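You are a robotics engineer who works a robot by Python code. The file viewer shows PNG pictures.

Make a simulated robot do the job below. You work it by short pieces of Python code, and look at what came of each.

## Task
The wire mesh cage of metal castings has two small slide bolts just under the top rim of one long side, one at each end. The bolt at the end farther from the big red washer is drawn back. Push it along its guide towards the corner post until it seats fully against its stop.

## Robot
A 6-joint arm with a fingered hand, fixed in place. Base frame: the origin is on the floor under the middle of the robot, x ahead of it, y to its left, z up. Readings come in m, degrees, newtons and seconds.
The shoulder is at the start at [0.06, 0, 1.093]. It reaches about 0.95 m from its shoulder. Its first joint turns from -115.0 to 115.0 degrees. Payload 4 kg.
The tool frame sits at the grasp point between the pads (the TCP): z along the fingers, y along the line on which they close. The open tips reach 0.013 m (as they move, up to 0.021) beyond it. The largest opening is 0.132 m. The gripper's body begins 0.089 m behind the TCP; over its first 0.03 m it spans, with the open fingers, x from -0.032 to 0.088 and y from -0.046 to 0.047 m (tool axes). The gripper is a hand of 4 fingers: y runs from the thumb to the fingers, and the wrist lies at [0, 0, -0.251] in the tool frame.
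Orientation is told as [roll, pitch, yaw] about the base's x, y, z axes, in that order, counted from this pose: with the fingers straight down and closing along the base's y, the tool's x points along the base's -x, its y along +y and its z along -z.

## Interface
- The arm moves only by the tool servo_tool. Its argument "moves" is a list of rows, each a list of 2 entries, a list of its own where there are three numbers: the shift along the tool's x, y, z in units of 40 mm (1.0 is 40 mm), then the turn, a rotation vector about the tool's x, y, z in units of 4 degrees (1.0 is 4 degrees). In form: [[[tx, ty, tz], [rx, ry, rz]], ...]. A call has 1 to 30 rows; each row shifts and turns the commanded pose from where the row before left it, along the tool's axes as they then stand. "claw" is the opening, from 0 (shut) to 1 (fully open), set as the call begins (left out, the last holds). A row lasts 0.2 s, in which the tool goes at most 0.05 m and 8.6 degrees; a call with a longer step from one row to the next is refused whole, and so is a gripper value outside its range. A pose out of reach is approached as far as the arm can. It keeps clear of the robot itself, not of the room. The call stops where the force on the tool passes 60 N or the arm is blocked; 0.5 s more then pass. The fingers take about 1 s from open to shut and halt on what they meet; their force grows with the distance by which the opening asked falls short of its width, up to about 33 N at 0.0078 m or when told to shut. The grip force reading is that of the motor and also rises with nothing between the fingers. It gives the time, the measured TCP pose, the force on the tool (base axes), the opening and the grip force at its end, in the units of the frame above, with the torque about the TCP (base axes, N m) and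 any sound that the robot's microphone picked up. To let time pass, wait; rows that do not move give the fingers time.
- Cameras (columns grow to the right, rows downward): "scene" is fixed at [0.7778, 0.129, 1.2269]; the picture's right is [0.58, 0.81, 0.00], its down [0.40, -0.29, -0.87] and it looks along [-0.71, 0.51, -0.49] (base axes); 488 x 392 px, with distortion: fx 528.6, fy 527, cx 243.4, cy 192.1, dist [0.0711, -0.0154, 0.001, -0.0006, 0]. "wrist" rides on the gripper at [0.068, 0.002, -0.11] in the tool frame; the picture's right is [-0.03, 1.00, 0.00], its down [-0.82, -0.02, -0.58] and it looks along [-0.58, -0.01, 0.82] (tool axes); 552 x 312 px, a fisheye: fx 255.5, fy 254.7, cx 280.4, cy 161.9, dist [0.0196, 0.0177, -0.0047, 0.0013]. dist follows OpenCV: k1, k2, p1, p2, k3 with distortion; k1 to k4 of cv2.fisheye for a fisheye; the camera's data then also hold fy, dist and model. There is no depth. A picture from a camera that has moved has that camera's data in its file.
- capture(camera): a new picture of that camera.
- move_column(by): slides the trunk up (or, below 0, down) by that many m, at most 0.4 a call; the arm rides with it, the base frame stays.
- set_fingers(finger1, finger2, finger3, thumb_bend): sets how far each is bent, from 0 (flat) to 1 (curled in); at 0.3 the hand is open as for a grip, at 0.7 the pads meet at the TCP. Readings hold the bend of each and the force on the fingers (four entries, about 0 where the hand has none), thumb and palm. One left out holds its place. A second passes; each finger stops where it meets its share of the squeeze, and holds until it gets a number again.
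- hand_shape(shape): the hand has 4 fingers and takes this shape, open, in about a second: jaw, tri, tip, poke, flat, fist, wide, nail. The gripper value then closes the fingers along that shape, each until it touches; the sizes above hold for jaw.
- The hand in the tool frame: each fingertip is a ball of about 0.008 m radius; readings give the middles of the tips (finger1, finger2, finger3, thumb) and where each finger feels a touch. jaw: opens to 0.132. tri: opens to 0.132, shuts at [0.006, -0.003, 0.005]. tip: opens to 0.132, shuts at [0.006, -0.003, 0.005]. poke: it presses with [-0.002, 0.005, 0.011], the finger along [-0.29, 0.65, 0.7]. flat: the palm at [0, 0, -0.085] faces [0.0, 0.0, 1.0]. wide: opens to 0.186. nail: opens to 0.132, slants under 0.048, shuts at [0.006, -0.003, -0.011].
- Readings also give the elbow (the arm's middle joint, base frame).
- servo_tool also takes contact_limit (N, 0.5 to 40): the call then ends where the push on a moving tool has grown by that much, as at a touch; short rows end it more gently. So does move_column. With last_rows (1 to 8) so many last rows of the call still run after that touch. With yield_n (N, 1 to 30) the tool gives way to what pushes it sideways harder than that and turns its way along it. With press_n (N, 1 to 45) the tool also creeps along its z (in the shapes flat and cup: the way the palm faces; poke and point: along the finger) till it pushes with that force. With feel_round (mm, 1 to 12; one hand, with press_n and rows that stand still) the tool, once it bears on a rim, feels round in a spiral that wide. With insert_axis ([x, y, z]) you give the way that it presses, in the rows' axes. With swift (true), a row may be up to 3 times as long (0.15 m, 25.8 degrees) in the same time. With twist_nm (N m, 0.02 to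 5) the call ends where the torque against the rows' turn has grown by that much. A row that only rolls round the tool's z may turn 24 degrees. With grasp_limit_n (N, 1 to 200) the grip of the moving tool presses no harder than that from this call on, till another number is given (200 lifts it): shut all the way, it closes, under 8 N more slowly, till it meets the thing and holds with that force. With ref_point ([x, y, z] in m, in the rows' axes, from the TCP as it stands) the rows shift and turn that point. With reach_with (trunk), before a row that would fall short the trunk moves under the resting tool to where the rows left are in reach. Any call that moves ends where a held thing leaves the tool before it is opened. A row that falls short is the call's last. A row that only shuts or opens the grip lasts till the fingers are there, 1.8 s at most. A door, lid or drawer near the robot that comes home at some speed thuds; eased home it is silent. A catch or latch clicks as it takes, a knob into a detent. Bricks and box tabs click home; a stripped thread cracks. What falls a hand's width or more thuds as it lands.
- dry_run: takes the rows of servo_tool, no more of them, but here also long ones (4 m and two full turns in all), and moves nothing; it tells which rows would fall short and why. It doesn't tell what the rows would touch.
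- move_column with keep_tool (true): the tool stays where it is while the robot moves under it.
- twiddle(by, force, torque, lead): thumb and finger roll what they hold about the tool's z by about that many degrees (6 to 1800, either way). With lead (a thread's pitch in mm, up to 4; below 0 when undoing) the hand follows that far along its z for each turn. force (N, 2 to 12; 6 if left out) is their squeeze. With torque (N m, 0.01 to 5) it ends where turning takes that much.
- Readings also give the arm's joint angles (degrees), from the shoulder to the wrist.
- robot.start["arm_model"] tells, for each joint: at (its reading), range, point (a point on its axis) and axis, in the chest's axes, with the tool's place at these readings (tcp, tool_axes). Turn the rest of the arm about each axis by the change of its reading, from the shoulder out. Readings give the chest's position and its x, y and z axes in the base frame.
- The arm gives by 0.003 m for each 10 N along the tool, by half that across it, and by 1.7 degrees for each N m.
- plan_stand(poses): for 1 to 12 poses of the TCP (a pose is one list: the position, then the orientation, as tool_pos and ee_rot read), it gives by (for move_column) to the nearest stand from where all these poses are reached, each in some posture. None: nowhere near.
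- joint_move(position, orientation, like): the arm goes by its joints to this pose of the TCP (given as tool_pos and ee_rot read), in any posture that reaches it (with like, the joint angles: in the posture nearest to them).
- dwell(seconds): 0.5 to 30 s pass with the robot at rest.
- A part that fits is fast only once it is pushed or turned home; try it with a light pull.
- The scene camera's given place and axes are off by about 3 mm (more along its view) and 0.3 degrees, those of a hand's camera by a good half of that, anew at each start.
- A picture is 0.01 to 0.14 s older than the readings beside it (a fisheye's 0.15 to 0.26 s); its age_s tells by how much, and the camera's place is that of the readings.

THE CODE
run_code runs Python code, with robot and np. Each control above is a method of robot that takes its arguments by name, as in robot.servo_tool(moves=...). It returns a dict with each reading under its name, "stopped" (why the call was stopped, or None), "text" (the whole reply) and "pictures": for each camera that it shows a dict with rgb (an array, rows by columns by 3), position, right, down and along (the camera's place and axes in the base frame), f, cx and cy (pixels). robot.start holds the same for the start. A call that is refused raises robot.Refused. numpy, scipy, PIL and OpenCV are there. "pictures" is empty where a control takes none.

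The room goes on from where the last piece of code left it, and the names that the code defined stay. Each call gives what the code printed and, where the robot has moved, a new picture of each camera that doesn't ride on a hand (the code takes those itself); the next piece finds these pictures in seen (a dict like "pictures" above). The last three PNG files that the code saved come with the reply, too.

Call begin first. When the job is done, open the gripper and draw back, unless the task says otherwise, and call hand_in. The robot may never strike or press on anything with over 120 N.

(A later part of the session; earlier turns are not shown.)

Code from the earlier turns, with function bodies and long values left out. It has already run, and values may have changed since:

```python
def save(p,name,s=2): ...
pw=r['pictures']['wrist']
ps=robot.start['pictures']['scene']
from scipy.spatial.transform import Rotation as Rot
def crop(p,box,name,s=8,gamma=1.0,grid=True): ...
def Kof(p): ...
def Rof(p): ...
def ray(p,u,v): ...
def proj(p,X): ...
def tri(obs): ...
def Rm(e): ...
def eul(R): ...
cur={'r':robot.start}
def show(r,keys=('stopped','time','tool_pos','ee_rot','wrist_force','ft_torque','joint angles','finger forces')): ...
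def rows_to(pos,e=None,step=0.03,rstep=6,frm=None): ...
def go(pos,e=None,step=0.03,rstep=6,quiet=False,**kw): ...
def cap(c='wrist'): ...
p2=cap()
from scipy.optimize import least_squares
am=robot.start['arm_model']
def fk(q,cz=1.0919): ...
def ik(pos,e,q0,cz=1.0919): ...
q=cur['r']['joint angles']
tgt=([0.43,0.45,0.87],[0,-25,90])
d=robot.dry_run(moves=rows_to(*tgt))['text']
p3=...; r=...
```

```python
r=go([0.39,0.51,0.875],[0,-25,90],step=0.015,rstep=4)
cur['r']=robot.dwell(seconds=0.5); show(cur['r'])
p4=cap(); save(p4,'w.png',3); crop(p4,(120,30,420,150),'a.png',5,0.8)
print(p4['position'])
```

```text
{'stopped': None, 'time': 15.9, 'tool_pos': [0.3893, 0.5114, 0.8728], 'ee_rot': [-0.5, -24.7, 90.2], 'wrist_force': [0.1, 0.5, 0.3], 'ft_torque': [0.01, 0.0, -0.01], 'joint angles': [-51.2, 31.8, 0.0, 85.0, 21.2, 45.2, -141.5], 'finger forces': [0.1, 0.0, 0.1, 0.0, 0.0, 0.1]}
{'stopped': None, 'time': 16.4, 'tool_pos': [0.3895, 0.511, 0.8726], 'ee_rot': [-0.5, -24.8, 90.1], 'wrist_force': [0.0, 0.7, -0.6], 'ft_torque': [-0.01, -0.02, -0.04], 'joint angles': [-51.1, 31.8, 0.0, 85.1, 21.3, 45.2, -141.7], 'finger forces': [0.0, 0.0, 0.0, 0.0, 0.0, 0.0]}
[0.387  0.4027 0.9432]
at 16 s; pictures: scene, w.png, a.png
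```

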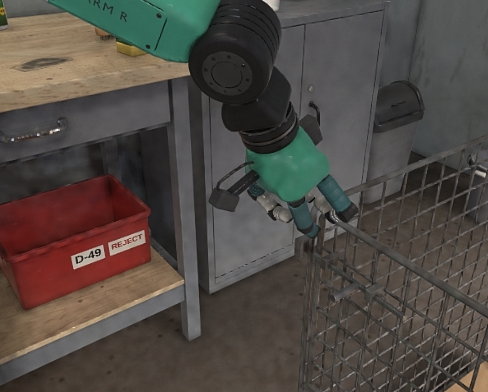

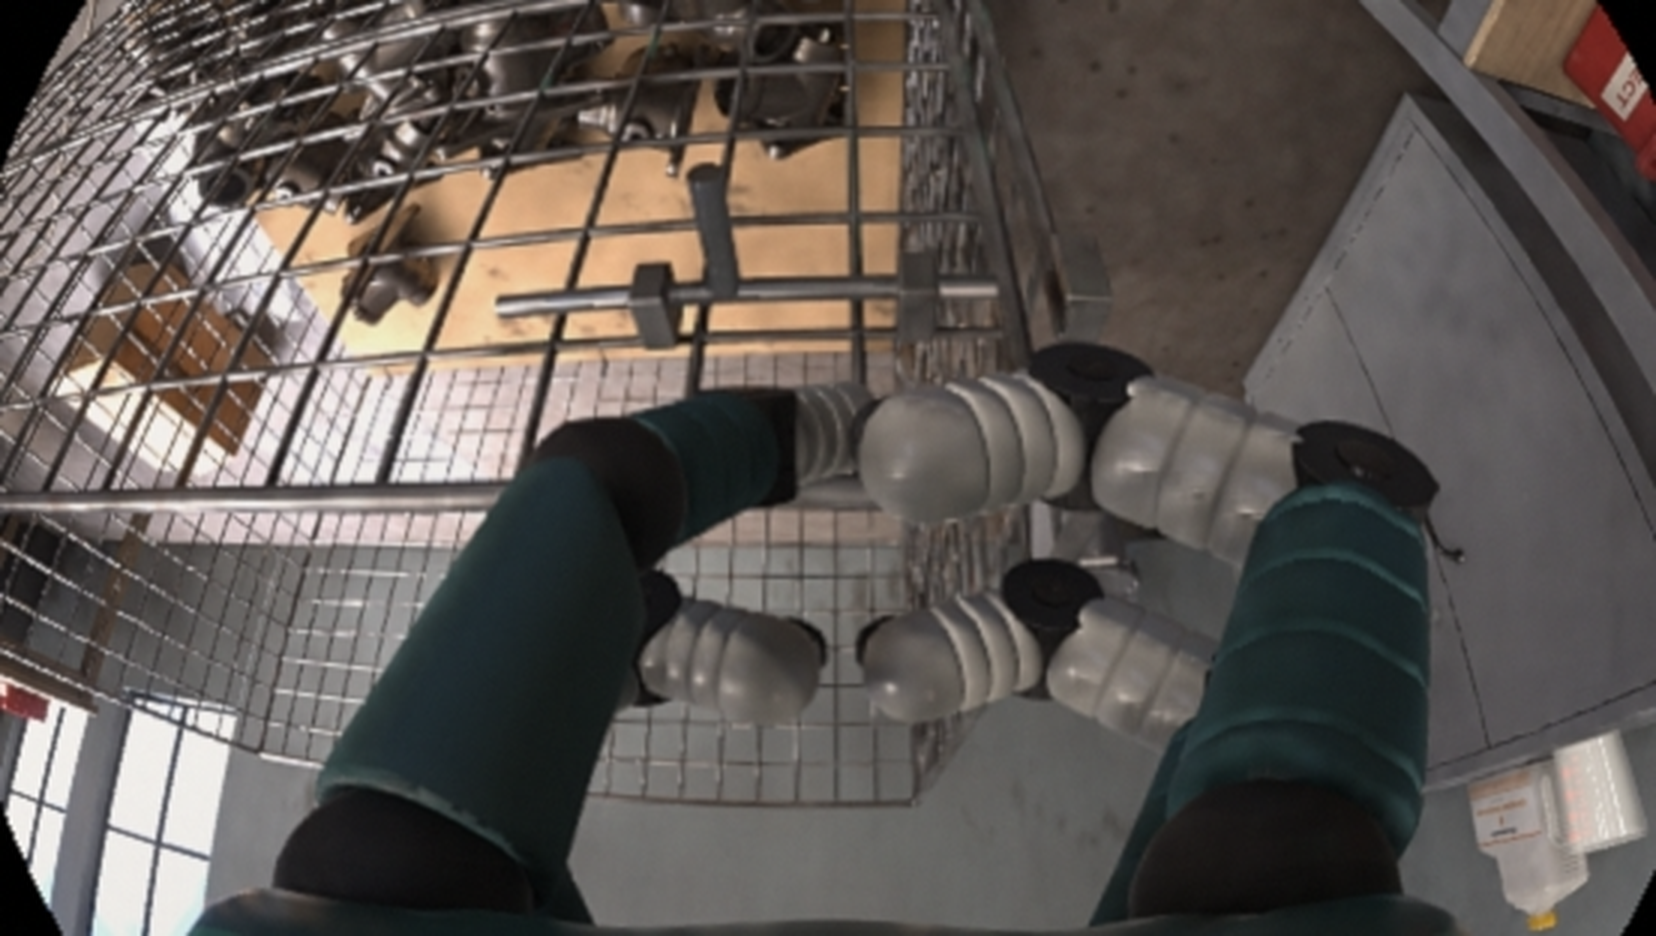

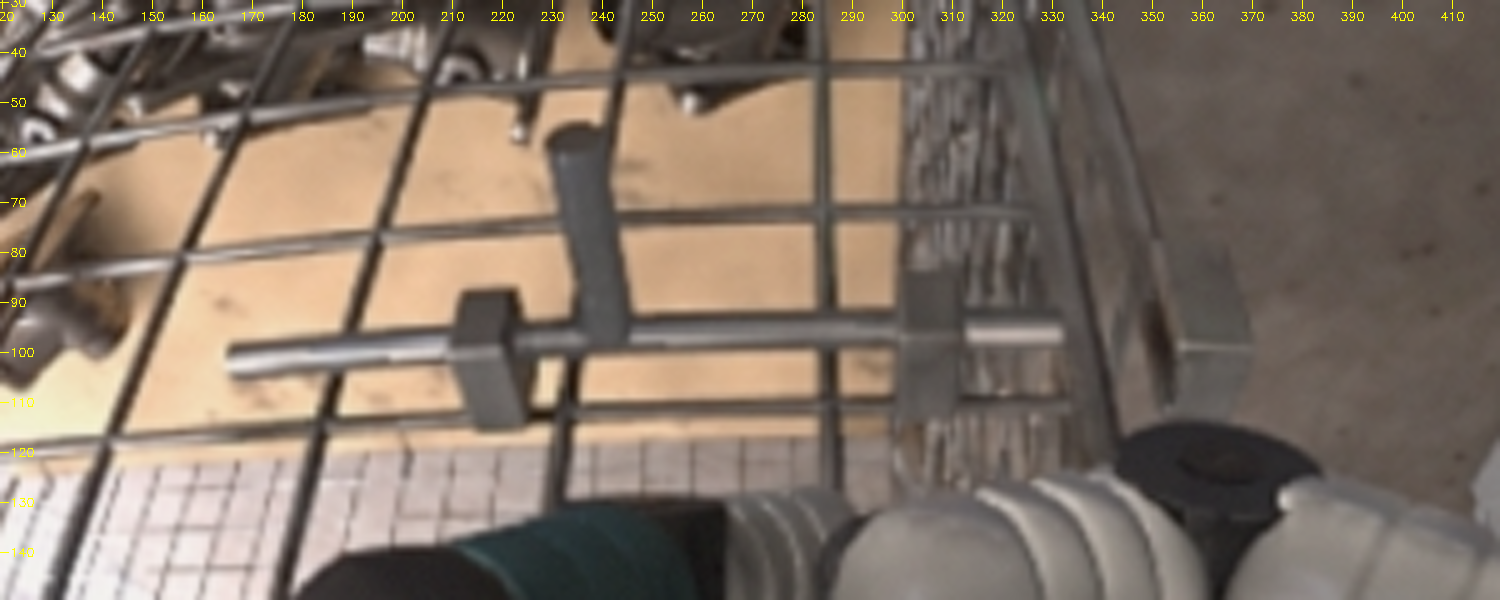

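```python
print('htip',tri([(ps,332,298),(pw,328,208.5),(p4,234.7,57.5),(p3,285,108.5)]))
print('htip wrist',tri([(pw,328,208.5),(p4,234.7,57.5),(p3,285,108.5),(p2,469.5,12)]))
print('hroot',tri([(ps,356,284.5),(pw,357.5,208.5),(p4,240.5,96.5)]))
print('rear',tri([(ps,403,318),(pw,349,240),(p4,165.5,102),(p2,438,66.5)]))
print('front',tri([(ps,312,254),(pw,366,165),(p4,332,95.3)]))
def onplane(p,u,v,ax,val):
    o,d=ray(p,u,v); return (o+d*(val-o[ax])/d[ax]).round(4)
for n,u,v in [('rear',165.5,102),('g2l',211,99),('g2r',222,98),('hl',235.5,96.5),('hr',245.5,96.5),('g1l',299,95.5),('g1r',312,95.5),('front',332,95.3),('kl',353,96),('kr',367,96)]:
    print(n,onplane(p4,u,v,1,0.565))
```

```text
htip (array([0.4245, 0.522 , 0.7793]), [[1.7, -0.0], [-0.4, 0.7], [0.4, -0.7], [1.9, -0.9]])
htip wrist (array([0.4246, 0.523 , 0.779 ]), [[0.2, 0.5], [0.6, 0.1], [1.8, -0.4], [-1.3, 0.6]])
hroot (array([0.4243, 0.5658, 0.7807]), [[2.2, -0.4], [-1.7, -0.1], [2.2, 0.1]])
rear (array([0.498 , 0.5645, 0.7821]), [[0.4, -1.8], [-1.2, -1.2], [1.3, -0.2], [-1.2, 1.8]])
front (array([0.342 , 0.5644, 0.781 ]), [[2.4, -0.5], [-1.5, -0.1], [2.5, -0.8]])
rear [0.4997 0.565  0.7818]
g2l [0.4534 0.565  0.7825]
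g2r [0.4431 0.565  0.782 ]
hl [0.4307 0.565  0.781 ]
hr [0.4215 0.565  0.7815]
g1l [0.3739 0.565  0.7819]
g1r [0.3624 0.565  0.782 ]
front [0.3443 0.565  0.7815]
kl [0.3249 0.565  0.7819]
kr [0.3113 0.565  0.7814]
at 16 s; pictures: none, as the robot has not moved
```

```python
E=[0,-25,90]
def tip(r): return (np.array(r['tool_pos'])+Rm(r['ee_rot'])@np.array(r['fingertips'][3])).round(4)
r=go([0.455,0.50,0.83],E,step=0.015,rstep=4)
r=go([0.452,0.5384,0.7854],E,step=0.005,contact_limit=4)
cur['r']=r=robot.dwell(seconds=0.5); show(r); print('tip',tip(r))
p5=cap(); save(p5,'w.png',3); s5=cap('scene'); crop(s5,(280,195,420,335),'s.png',8,0.7)
print(proj(s5,tip(r)),proj(p5,tip(r)))
```

```text
{'stopped': None, 'time': 18.0, 'tool_pos': [0.4554, 0.4995, 0.8326], 'ee_rot': [0.1, -25.0, 90.0], 'wrist_force': [-0.8, 0.3, -0.3], 'ft_torque': [-0.05, -0.03, 0.01], 'joint angles': [-44.8, 39.4, 0.0, 79.1, 24.7, 46.1, -150.1], 'finger forces': [0.0, 0.0, 0.0, 0.0, 0.1, 0.0]}
{'stopped': None, 'time': 21.1, 'tool_pos': [0.4501, 0.5387, 0.7835], 'ee_rot': [0.1, -25.0, 90.0], 'wrist_force': [0.0, -0.1, -0.6], 'ft_torque': [0.05, -0.03, -0.02], 'joint angles': [-47.9, 46.2, 0.0, 75.1, 24.9, 42.4, -148.3], 'finger forces': [0.1, 0.0, 0.0, 0.0, 0.0, 0.0]}
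{'stopped': None, 'time': 21.6, 'tool_pos': [0.4501, 0.5387, 0.7837], 'ee_rot': [0.1, -25.0, 90.0], 'wrist_force': [-0.3, -0.8, -0.2], 'ft_torque': [-0.03, 0.02, 0.01], 'joint angles': [-47.9, 46.2, 0.0, 75.1, 25.0, 42.4, -148.3], 'finger forces': [0.0, 0.0, 0.1, 0.0, 0.0, 0.1]}
tip [0.4503 0.5403 0.7789]
[[359.06926886 303.92029552]] [[283.68091865 146.00698723]]
at 22 s; pictures: scene, w.png, s.png
```

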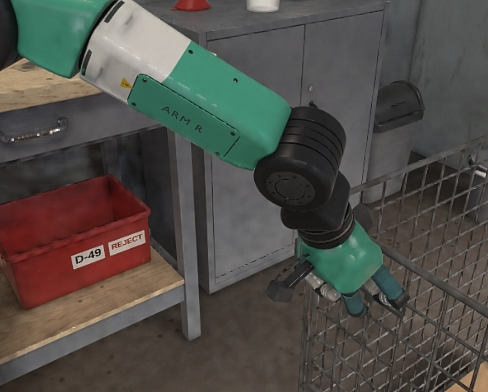

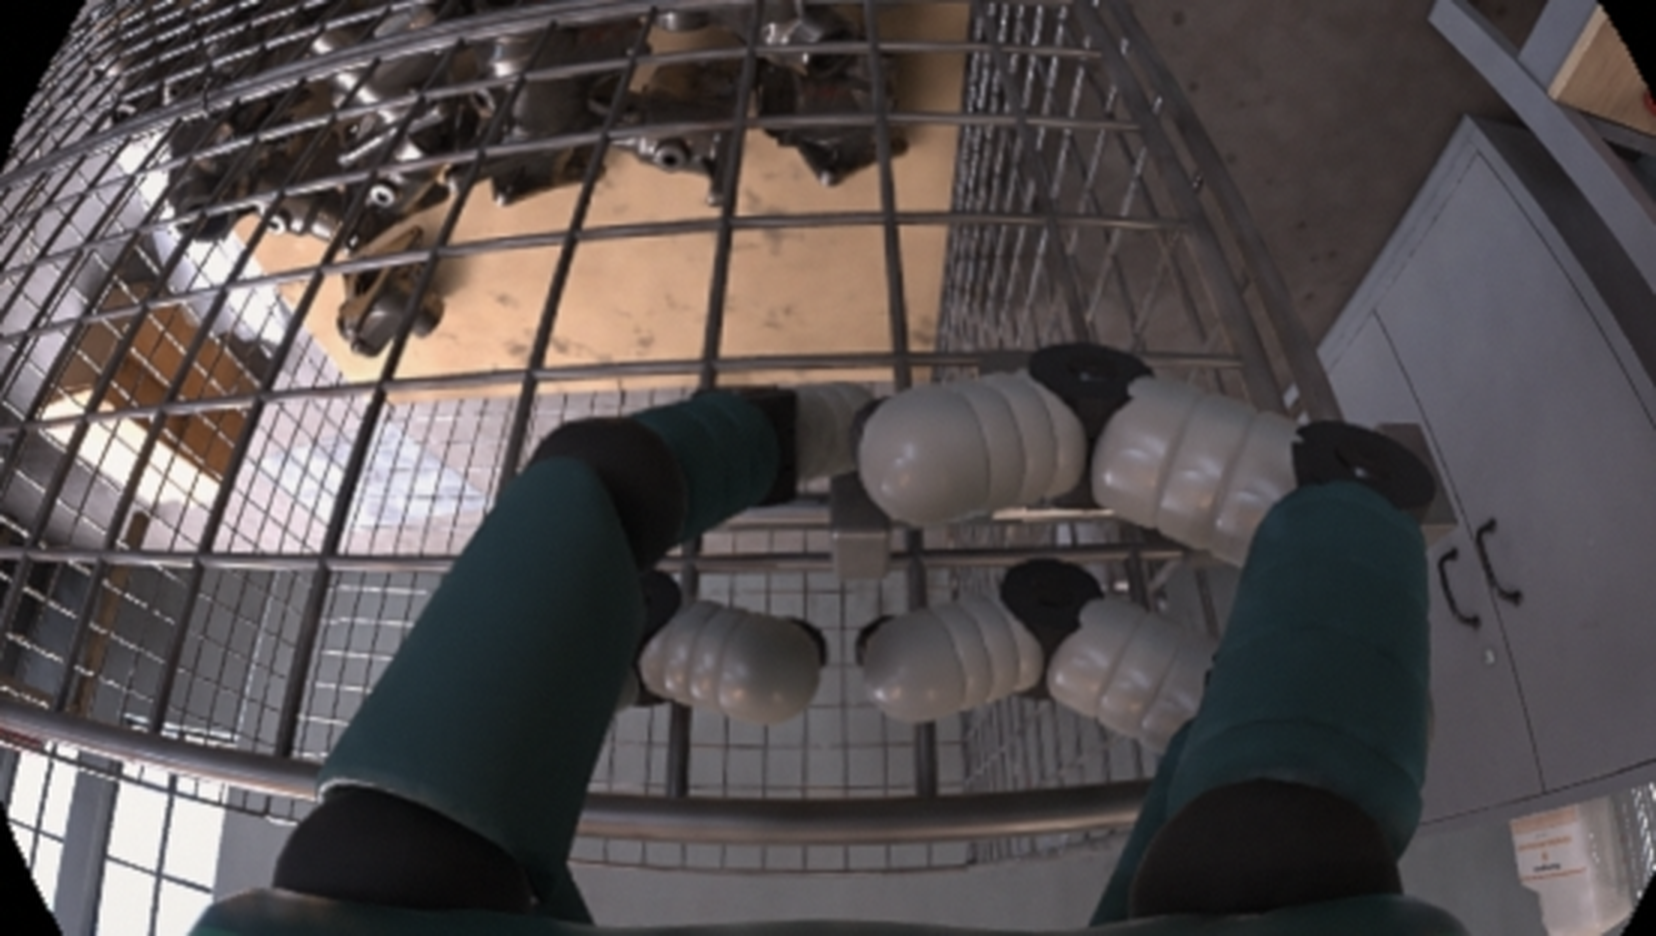

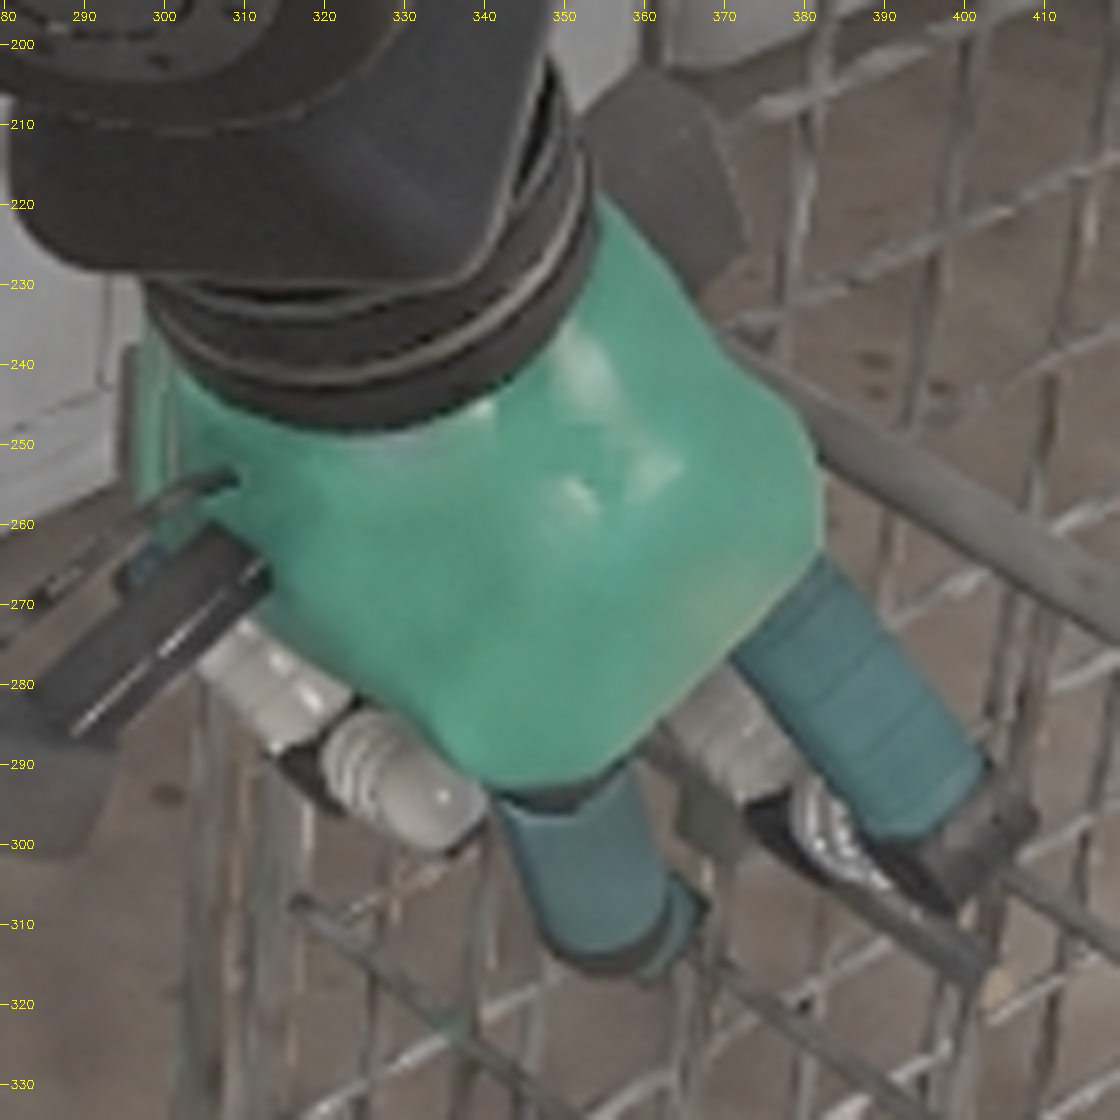

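```python
print(proj(p5,[[0.425,0.522,0.7795],[0.425,0.565,0.781],[0.47,0.565,0.7815]]))
def shift(d,n=1,**kw):
    R=Rm(E); rows=[[(R.T@np.array(d)/n/0.04).tolist(),[0,0,0]] for _ in range(n)]
    r=robot.servo_tool(moves=rows,**kw); cur['r']=r
    print(r['stopped'],r['time'],'tip',tip(r),'F',r['wrist_force'],'ff',r['finger forces'],'thumb',r['fingertips'][3],[ (k,v) for k,v in r.items() if 'sound' in k or 'touch' in k or 'heard' in k])
    return r
r=shift([0,0,0.001],1)
for i in range(5):
    r=shift([-0.005,0,0],3,contact_limit=8)
    if r['stopped'] or abs(r['wrist_force'][0])>10: break
print(r['text'])
p6=cap(); save(p6,'w.png',3)
```

```text
[[337.07196745 124.84127219]
 [325.76414352 170.35291498]
 [251.74777331 172.67665211]]
None 21.8 tip [0.4503 0.5403 0.7789] F [-0.3, -0.1, -0.2] ff [0.0, 0.1, 0.0, 0.0, 0.0, 0.1] thumb [0.0006, -0.0002, 0.005] []
None 22.9 tip [0.4445 0.5398 0.78  ] F [0.0, 0.4, 0.3] ff [0.0, 0.1, 0.0, 0.1, 0.0, 0.1] thumb [0.0006, -0.0002, 0.005] []
None 23.8 tip [0.4409 0.5411 0.7795] F [0.0, 0.6, 0.7] ff [0.0, 0.1, 0.0, 0.1, 0.0, 0.1] thumb [0.0006, -0.0002, 0.005] []
None 25.0 tip [0.4353 0.5416 0.7808] F [1.1, -1.0, 0.1] ff [0.1, 0.1, 0.0, 0.1, 1.1, 0.0] thumb [-0.0003, -0.0007, 0.0053] [('touch', [None, None, None, [-0.0002, 0.006, 0.0055]])]
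None 25.9 tip [0.4345 0.5406 0.7798] F [2.2, 1.1, -0.9] ff [0.1, 0.0, 0.0, 0.1, 2.5, 0.0] thumb [-0.0002, -0.0024, 0.0056] [('touch', [None, None, None, [0.0003, 0.0049, 0.0052]])]
None 26.9 tip [0.4269 0.5425 0.7784] F [3.0, 0.3, 0.0] ff [0.0, 0.0, 0.0, 0.1, 2.5, 0.0] thumb [-0.0006, 0.0001, 0.0058] [('touch', [None, None, None, [0.0003, 0.007, 0.0065]])]
time: 26.9
tool_pos: [0.427, 0.5395, 0.7834]
ee_rot: [-0.1, -25.2, 89.8]
wrist_force: [3.0, 0.3, 0.0]
ft_torque: [-0.03, -0.01, -0.03]
width: 0.0
gripper_force: 0.1
shape: poke
bend: [0.8, 0.81, 0.81, 0.31]
finger forces: [0.0, 0.0, 0.0, 0.1, 2.5, 0.0]
fingertips: [[0.0175, 0.011, -0.0327], [-0.0182, 0.0106, -0.0334], [-0.0183, -0.011, -0.0334], [-0.0006, 0.0001, 0.0058]]
touch: [-, -, -, [0.0003, 0.007, 0.0065]]
joint angles: [-49.8, 43.7, 0.0, 80.1, 25.6, 39.3, -147.7]
elbow: [0.2532, 0.2268, 1.1475]
joints allow a turn about the tool's z of: [320.0, -20.0]
trunk travel left (down, up): [-0.6, 0.39]
chest position: [-0.0004, -0.0004, 0.892]
chest axes: [[1.0, 0.0, -0.0001], [0.0, 1.0, 0.0], [0.0001, 0.0, 1.0]]
at 27 s; pictures: scene, w.png
```

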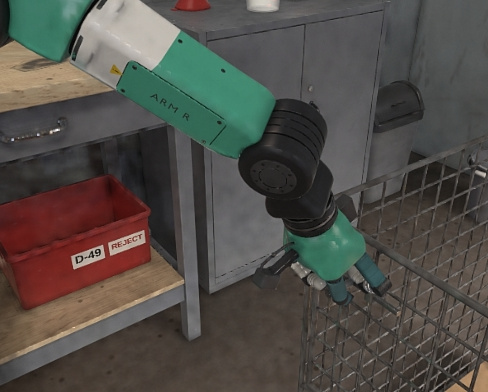

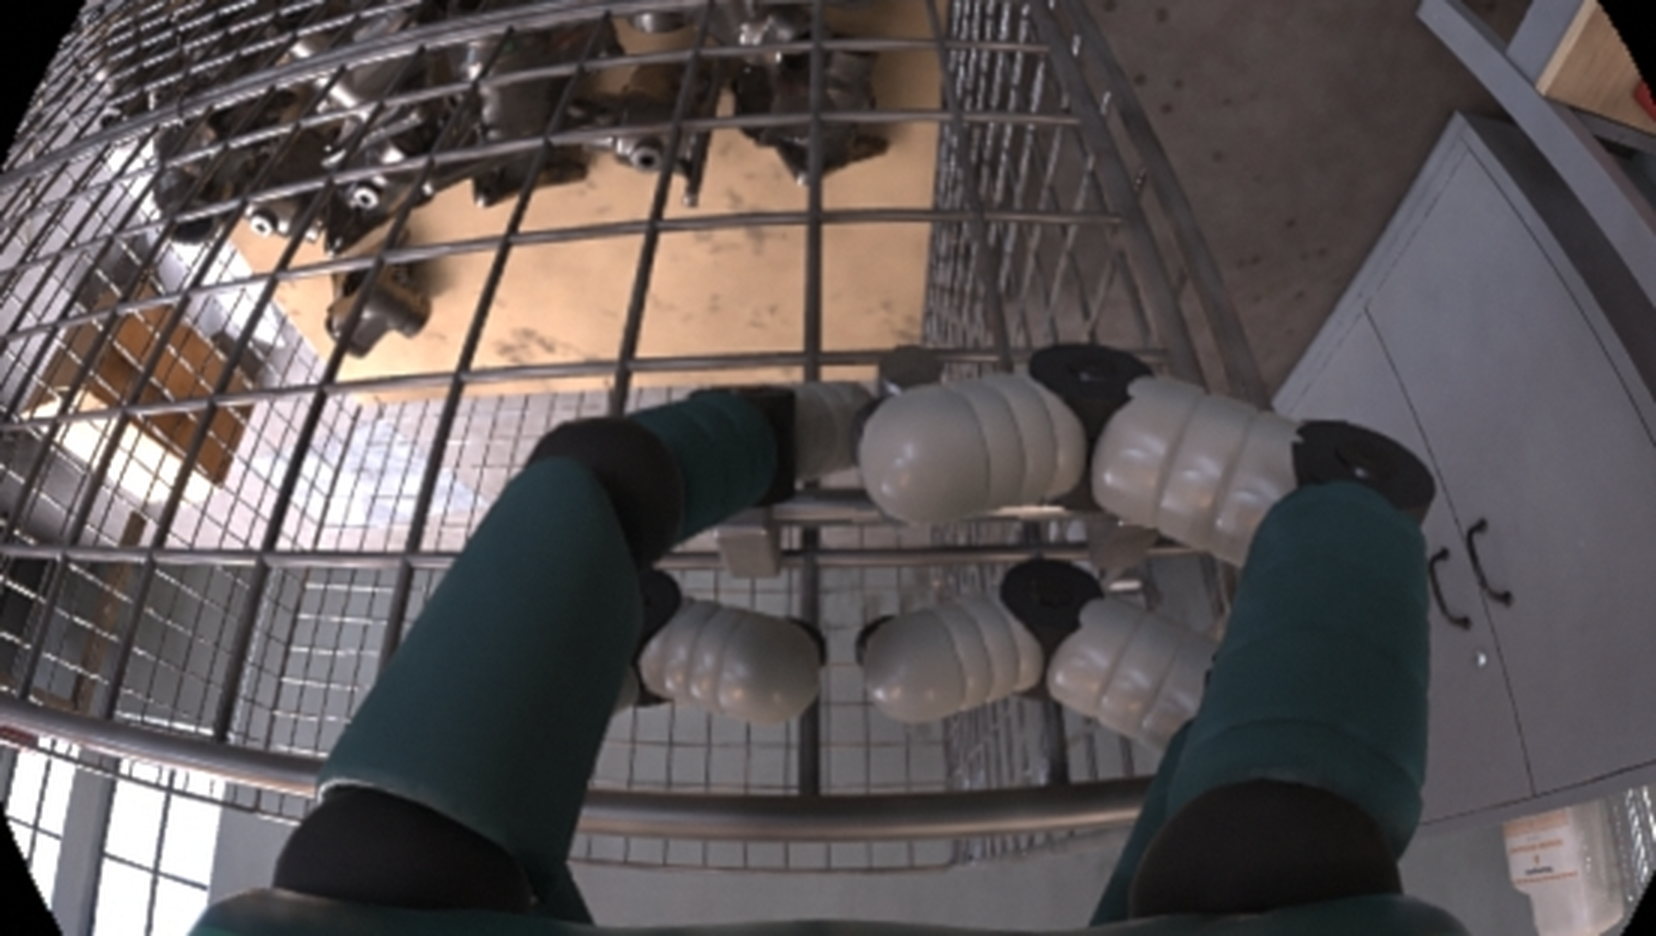

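```python
for i in range(11):
    r=shift([-0.004,0,0],3,contact_limit=6)
    if r['stopped'] or abs(r['wrist_force'][0])>8: break
print(r['text'])
p7=cap(); save(p7,'w.png',3); s7=cap('scene'); crop(s7,(280,195,420,335),'s.png',8,0.7)
```

```text
None 27.9 tip [0.4226 0.5399 0.78  ] F [2.7, 0.4, -0.5] ff [0.0, 0.0, 0.1, 0.0, 2.5, 0.1] thumb [-0.0002, -0.0003, 0.0053] [('touch', [None, None, None, [0.0004, 0.006, 0.005]])]
None 28.9 tip [0.4189 0.542  0.7798] F [3.1, 1.5, -0.1] ff [0.1, 0.0, 0.0, 0.0, 2.6, 0.1] thumb [0.0003, 0.0001, 0.0057] [('touch', [None, None, None, [-0.0007, 0.0065, 0.0049]])]
None 29.9 tip [0.4145 0.5409 0.7783] F [3.1, 1.1, -1.3] ff [0.0, 0.0, 0.0, 0.0, 2.6, 0.0] thumb [0.0003, 0.0, 0.0054] [('touch', [None, None, None, [-0.0003, 0.0065, 0.0047]])]
None 31.1 tip [0.4111 0.5412 0.7794] F [1.8, -0.3, 0.4] ff [0.1, 0.0, 0.0, 0.0, 2.5, 0.1] thumb [-0.0005, -0.0003, 0.0062] [('touch', [None, None, None, [0.0003, 0.0063, 0.0052]])]
None 32.1 tip [0.4055 0.5419 0.779 ] F [2.8, 2.4, 0.0] ff [0.0, 0.1, 0.1, 0.0, 2.5, 0.0] thumb [-0.0003, 0.0003, 0.0044] [('touch', [None, None, None, [-0.0004, 0.0054, 0.0051]])]
None 33.2 tip [0.4023 0.5415 0.778 ] F [3.8, 0.7, -0.2] ff [0.0, 0.0, 0.0, 0.0, 3.9, 0.0] thumb [0.0003, -0.0006, 0.0064] [('touch', [None, None, None, [-0.0006, 0.005, 0.0047]])]
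None 34.4 tip [0.4024 0.5415 0.7786] F [6.1, 0.1, 1.3] ff [0.0, 0.1, 0.1, 0.0, 6.5, 0.0] thumb [0.0004, -0.0018, 0.0069] [('touch', [None, None, None, [-0.0003, 0.0025, 0.006]])]
None 35.5 tip [0.4013 0.5414 0.7782] F [12.1, -0.9, -0.6] ff [0.0, 0.0, 0.1, 0.0, 12.0, 0.0] thumb [0.0001, -0.003, 0.007] [('touch', [None, None, None, [-0.0008, 0.0019, 0.0059]])]
time: 35.5
tool_pos: [0.3983, 0.5385, 0.7846]
ee_rot: [-0.3, -25.1, 89.9]
wrist_force: [12.1, -0.9, -0.6]
ft_torque: [0.0, -0.08, -0.04]
width: 0.0
gripper_force: 0.1
shape: poke
bend: [0.8, 0.81, 0.81, 0.31]
finger forces: [0.0, 0.0, 0.1, 0.0, 12.0, 0.0]
fingertips: [[0.0175, 0.011, -0.0327], [-0.0182, 0.0106, -0.0334], [-0.0183, -0.011, -0.0334], [0.0001, -0.003, 0.007]]
touch: [-, -, -, [-0.0008, 0.0019, 0.0059]]
joint angles: [-52.0, 41.0, 0.0, 85.6, 26.1, 35.7, -146.8]
elbow: [0.2366, 0.2248, 1.1614]
joints allow a turn about the tool's z of: [320.0, -20.0]
trunk travel left (down, up): [-0.6, 0.39]
chest position: [0.0003, -0.0002, 0.8923]
chest axes: [[1.0, 0.0, -0.001], [0.0, 1.0, 0.0], [0.001, 0.0, 1.0]]
at 36 s; pictures: scene, w.png, s.png
```

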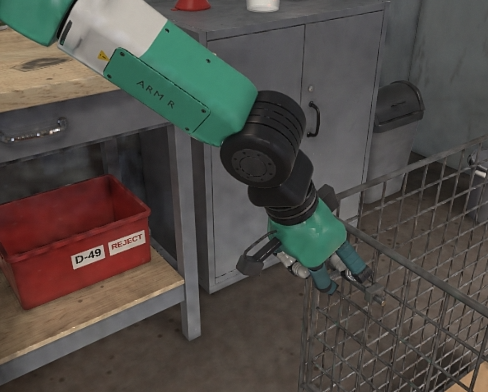

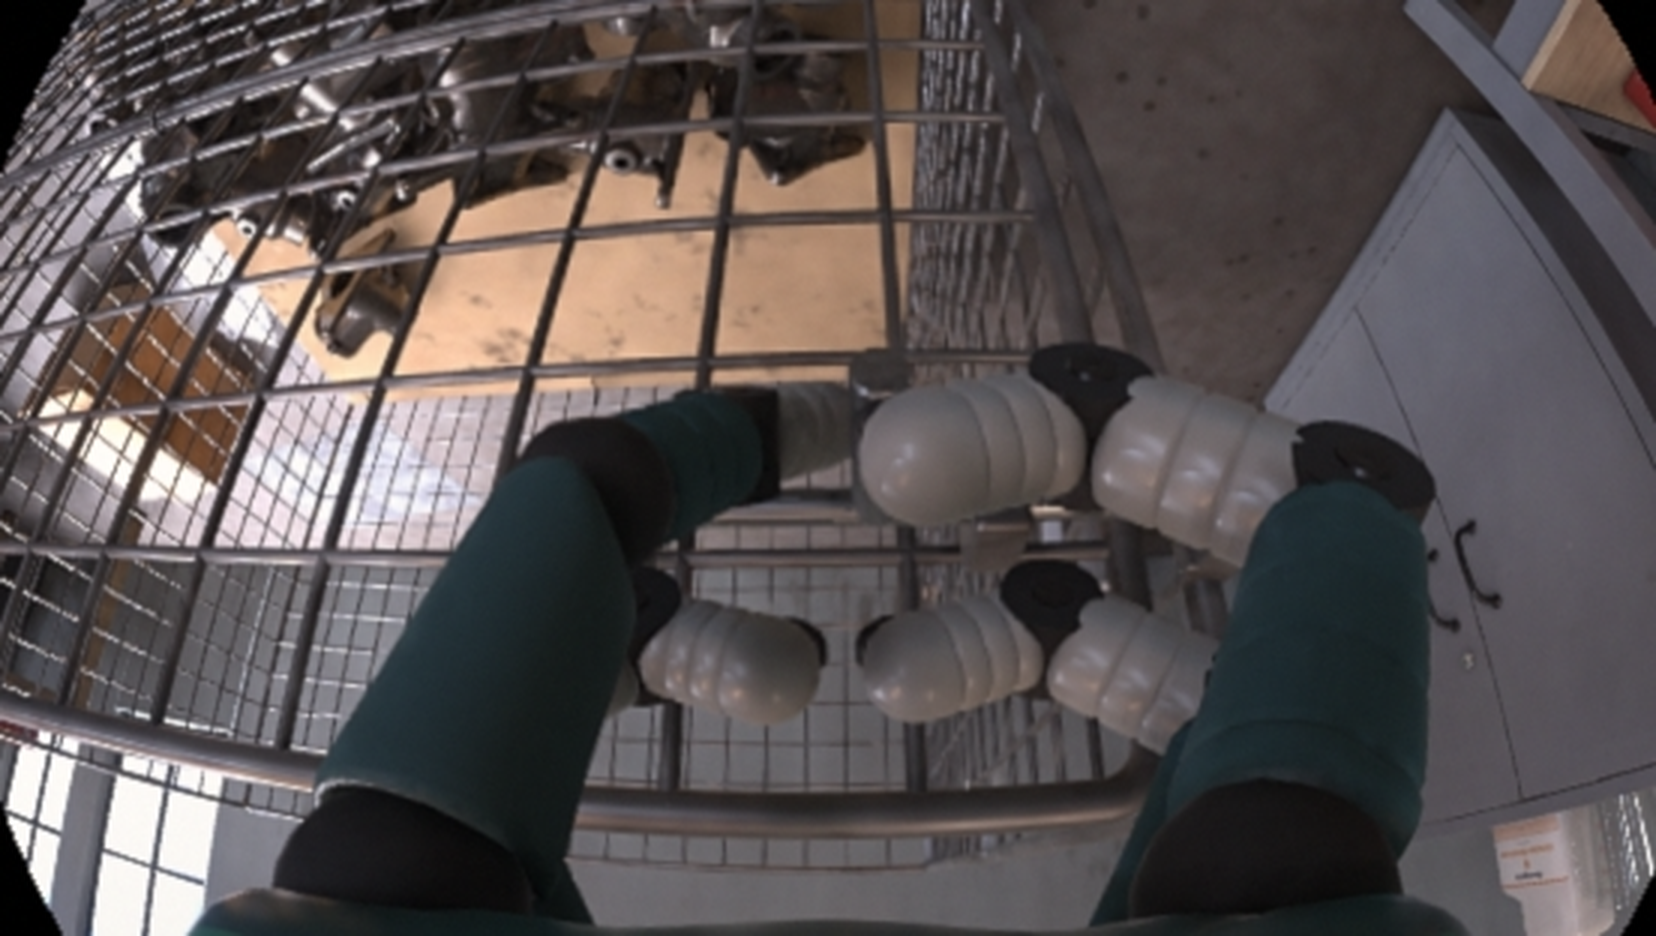

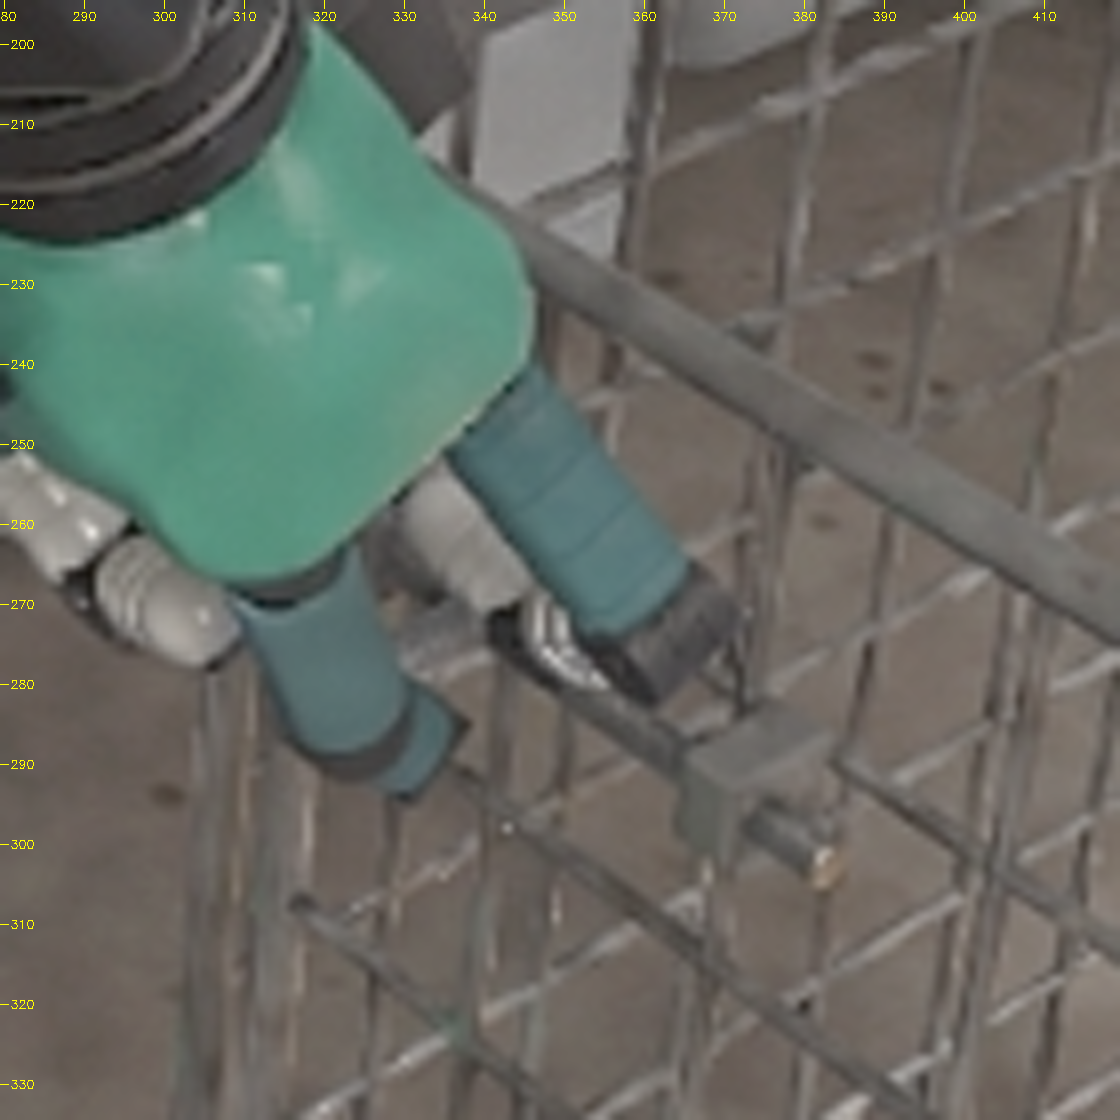

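```python
r=shift([0.018,0,0],4)
r=go([0.418,0.50,0.83],E,step=0.01)
r=go([0.39,0.511,0.8735],E,step=0.015)
cur['r']=robot.dwell(seconds=0.5); show(cur['r'])
p8=cap(); crop(p8,(120,30,420,150),'a.png',5,0.8)
s8=cap('scene'); crop(s8,(280,195,420,335),'s.png',8,0.7)
r=go([0.32,0.52,0.8735],E,step=0.015)
cur['r']=robot.dwell(seconds=0.5); show(cur['r'])
p9=cap(); crop(p9,(170,30,330,130),'b.png',9,0.7)
```

```text
None 36.9 tip [0.4018 0.5396 0.7843] F [3.4, 0.9, -0.5] ff [0.1, 0.0, 0.1, 0.1, 3.2, 0.0] thumb [0.0001, 0.0106, 0.0003] [('touch', [None, None, None, [0.0004, 0.0164, 0.0023]])]
{'stopped': None, 'time': 38.8, 'tool_pos': [0.4165, 0.4997, 0.8288], 'ee_rot': [0.1, -25.1, 90.0], 'wrist_force': [1.1, 0.3, 0.4], 'ft_torque': [0.01, -0.01, -0.01], 'joint angles': [-47.7, 35.8, 0.0, 86.6, 25.6, 41.5, -149.2], 'finger forces': [0.1, 0.0, 0.1, 0.0, 0.1, 0.0]}
{'stopped': None, 'time': 40.1, 'tool_pos': [0.3904, 0.5116, 0.8757], 'ee_rot': [0.1, -24.6, 89.9], 'wrist_force': [-0.5, 0.1, -0.1], 'ft_torque': [-0.01, -0.01, 0.02], 'joint angles': [-50.8, 32.1, 0.0, 84.2, 21.6, 46.3, -141.7], 'finger forces': [0.1, 0.1, 0.0, 0.0, 0.1, 0.0]}
{'stopped': None, 'time': 40.6, 'tool_pos': [0.3907, 0.5115, 0.8754], 'ee_rot': [0.4, -24.6, 89.8], 'wrist_force': [0.3, 0.4, -0.3], 'ft_torque': [-0.01, 0.0, 0.06], 'joint angles': [-50.7, 32.1, 0.0, 84.2, 21.7, 46.3, -141.9], 'finger forces': [0.0, 0.0, 0.0, 0.0, 0.1, 0.1]}
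{'stopped': None, 'time': 42.0, 'tool_pos': [0.3201, 0.5198, 0.8712], 'ee_rot': [-0.2, -25.1, 90.0], 'wrist_force': [0.1, 0.3, -0.1], 'ft_torque': [0.03, 0.0, 0.0], 'joint angles': [-57.9, 27.2, 0.0, 94.1, 20.9, 38.9, -136.1], 'finger forces': [0.0, 0.0, 0.0, 0.1, 0.1, 0.1]}
{'stopped': None, 'time': 42.5, 'tool_pos': [0.3204, 0.5196, 0.8713], 'ee_rot': [-0.1, -25.1, 90.0], 'wrist_force': [1.1, 0.2, 0.7], 'ft_torque': [-0.01, 0.0, 0.01], 'joint angles': [-57.8, 27.2, 0.0, 94.0, 20.9, 39.0, -136.2], 'finger forces': [0.0, 0.1, 0.0, 0.1, 0.0, 0.1]}
at 42 s; pictures: scene, a.png, s.png, b.png
```

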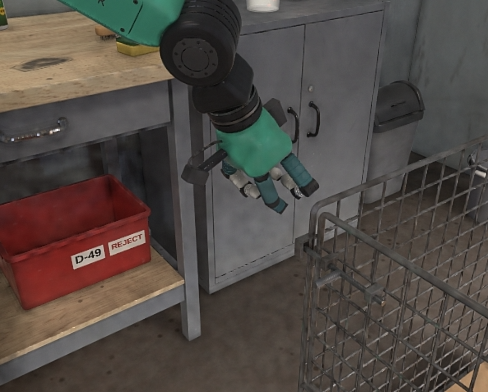

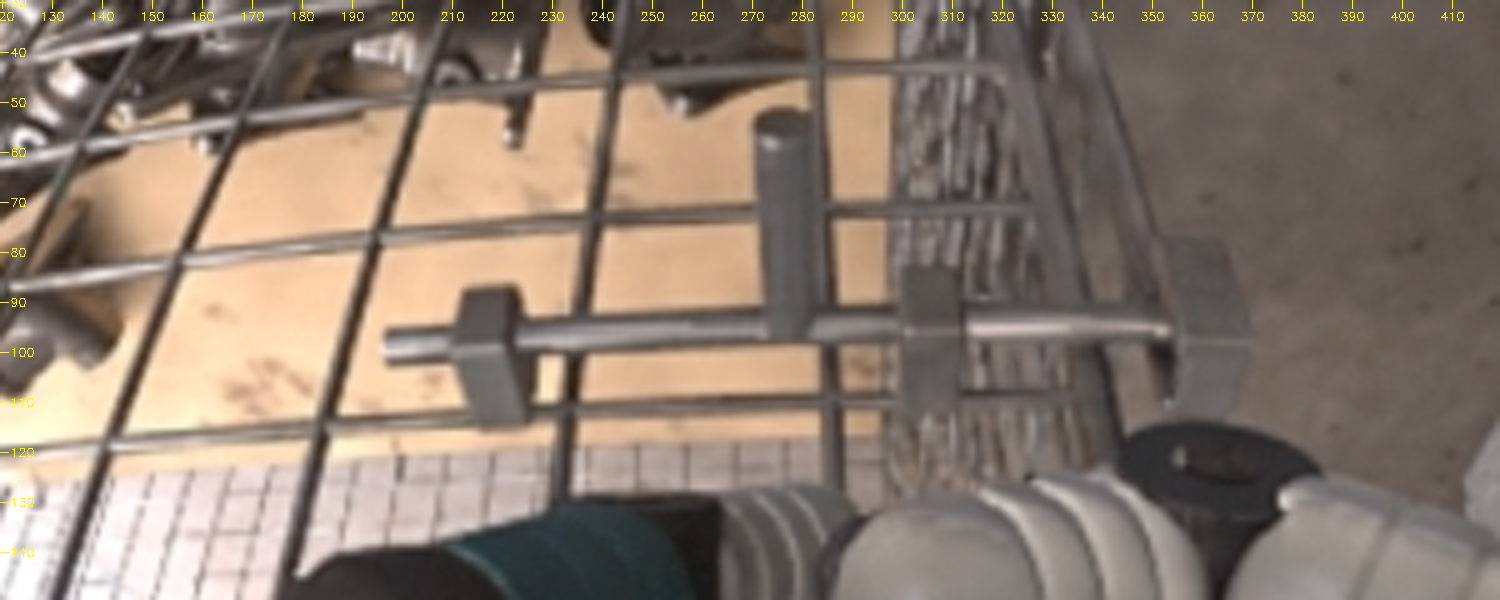

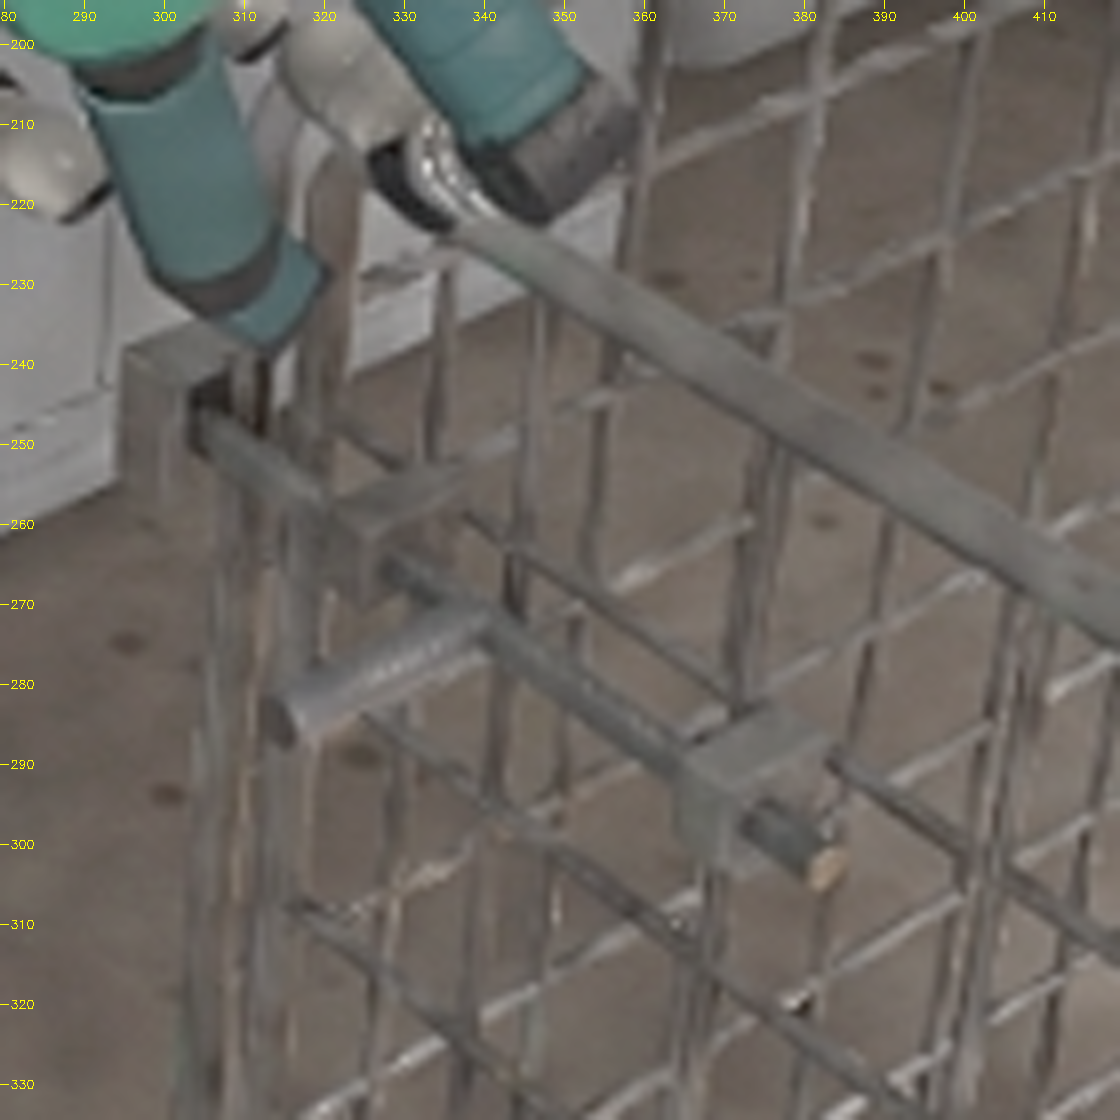

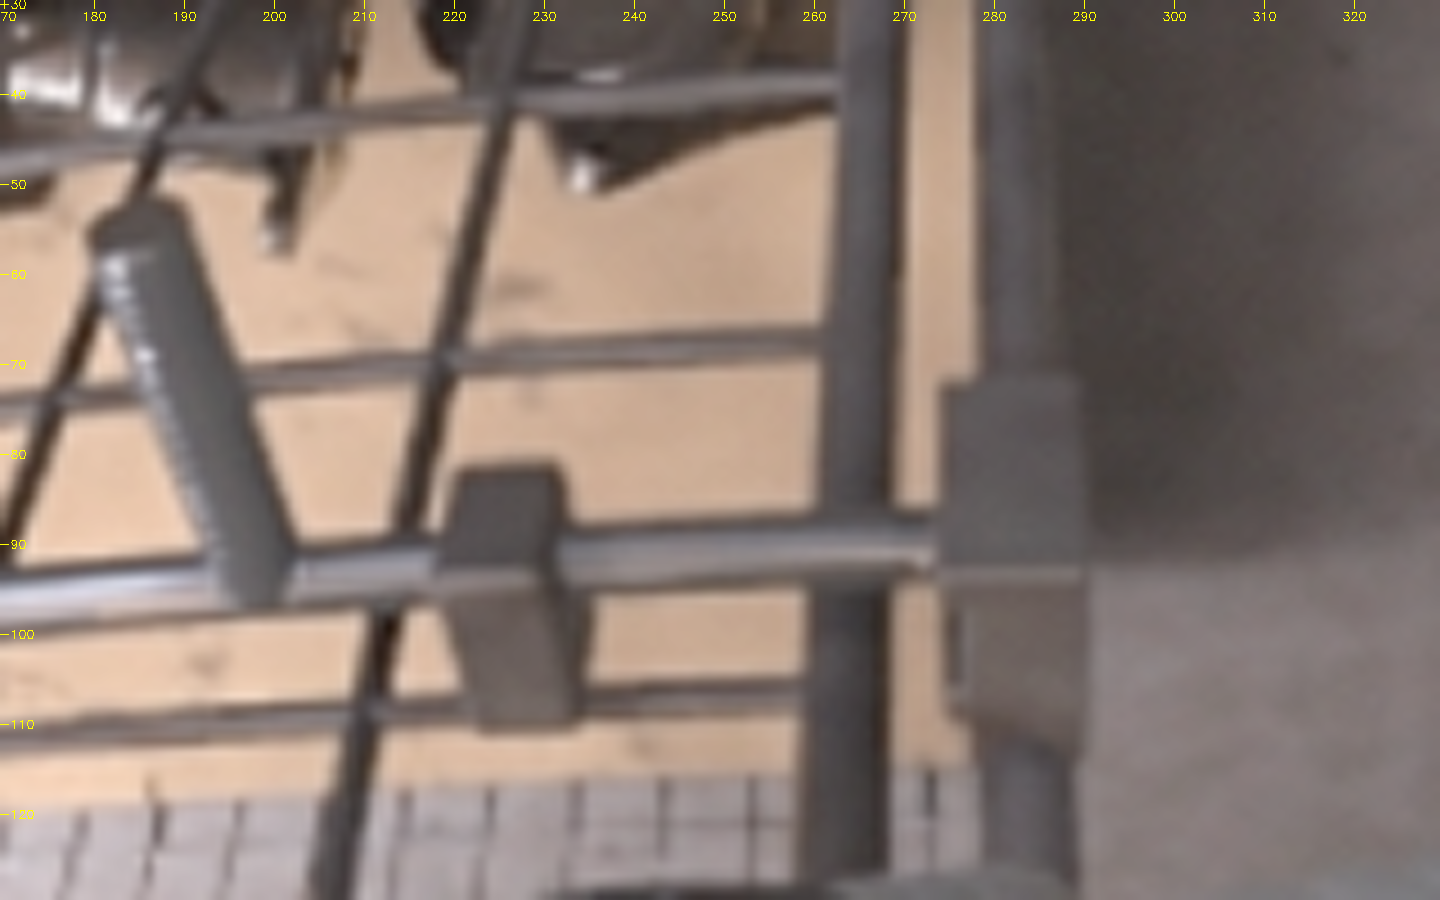

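```python
for n,u,v in [('rear',196.5,98.8),('g2l',211,98),('hl',272.5,95),('hr',282.5,95),('g1l',299.5,95),('kl',353.5,95)]:
    print(n,onplane(p8,u,v,1,0.565))
for n,u,v in [('hl',193,94),('hr',202.5,93),('g1l',219,92.5),('kl',274,90),('kr',290,90)]:
    print(n,onplane(p9,u,v,1,0.565))
print(cur['r']['fingertips'],cur['r']['bend'])
r=go([0.235,0.54,0.85],[0,-25,75],step=0.015,rstep=3)
cur['r']=robot.dwell(seconds=0.5); show(cur['r'])
p10=cap(); save(p10,'w.png',3)
c=proj(p10,[0.318,0.565,0.781])[0].astype(int); print(c)
crop(p10,(max(0,c[0]-80),max(0,c[1]-45),c[0]+50,c[1]+45),'b.png',10,0.7)
```

```text
rear [0.4702 0.565  0.7797]
g2l [0.4559 0.565  0.7801]
hl [0.3993 0.565  0.7802]
hr [0.3903 0.565  0.7806]
g1l [0.3751 0.565  0.781 ]
kl [0.3254 0.565  0.7809]
hl [0.3992 0.565  0.7793]
hr [0.3901 0.565  0.779 ]
g1l [0.3746 0.565  0.7799]
kl [0.3262 0.565  0.78  ]
kr [0.3124 0.565  0.7804]
[[0.0175, 0.011, -0.0327], [-0.0182, 0.0106, -0.0334], [-0.0183, -0.011, -0.0334], [0.0008, -0.0006, 0.0051]] [0.8, 0.81, 0.81, 0.31]
{'stopped': None, 'time': 44.3, 'tool_pos': [0.2343, 0.5396, 0.8494], 'ee_rot': [-0.2, -25.1, 75.3], 'wrist_force': [0.1, -0.5, -0.7], 'ft_torque': [-0.01, -0.05, 0.01], 'joint angles': [-71.4, 25.2, 0.0, 102.0, 3.1, 27.8, -96.2], 'finger forces': [0.0, 0.0, 0.1, 0.0, 0.0, 0.0]}
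{'stopped': None, 'time': 44.8, 'tool_pos': [0.2343, 0.5397, 0.8495], 'ee_rot': [-0.2, -25.1, 75.3], 'wrist_force': [-0.1, -0.2, -0.1], 'ft_torque': [0.03, 0.01, -0.02], 'joint angles': [-71.4, 25.2, 0.0, 101.9, 3.2, 27.9, -96.4], 'finger forces': [0.1, 0.0, 0.1, 0.1, 0.0, 0.0]}
[193 111]
at 45 s; pictures: scene, w.png, b.png
```

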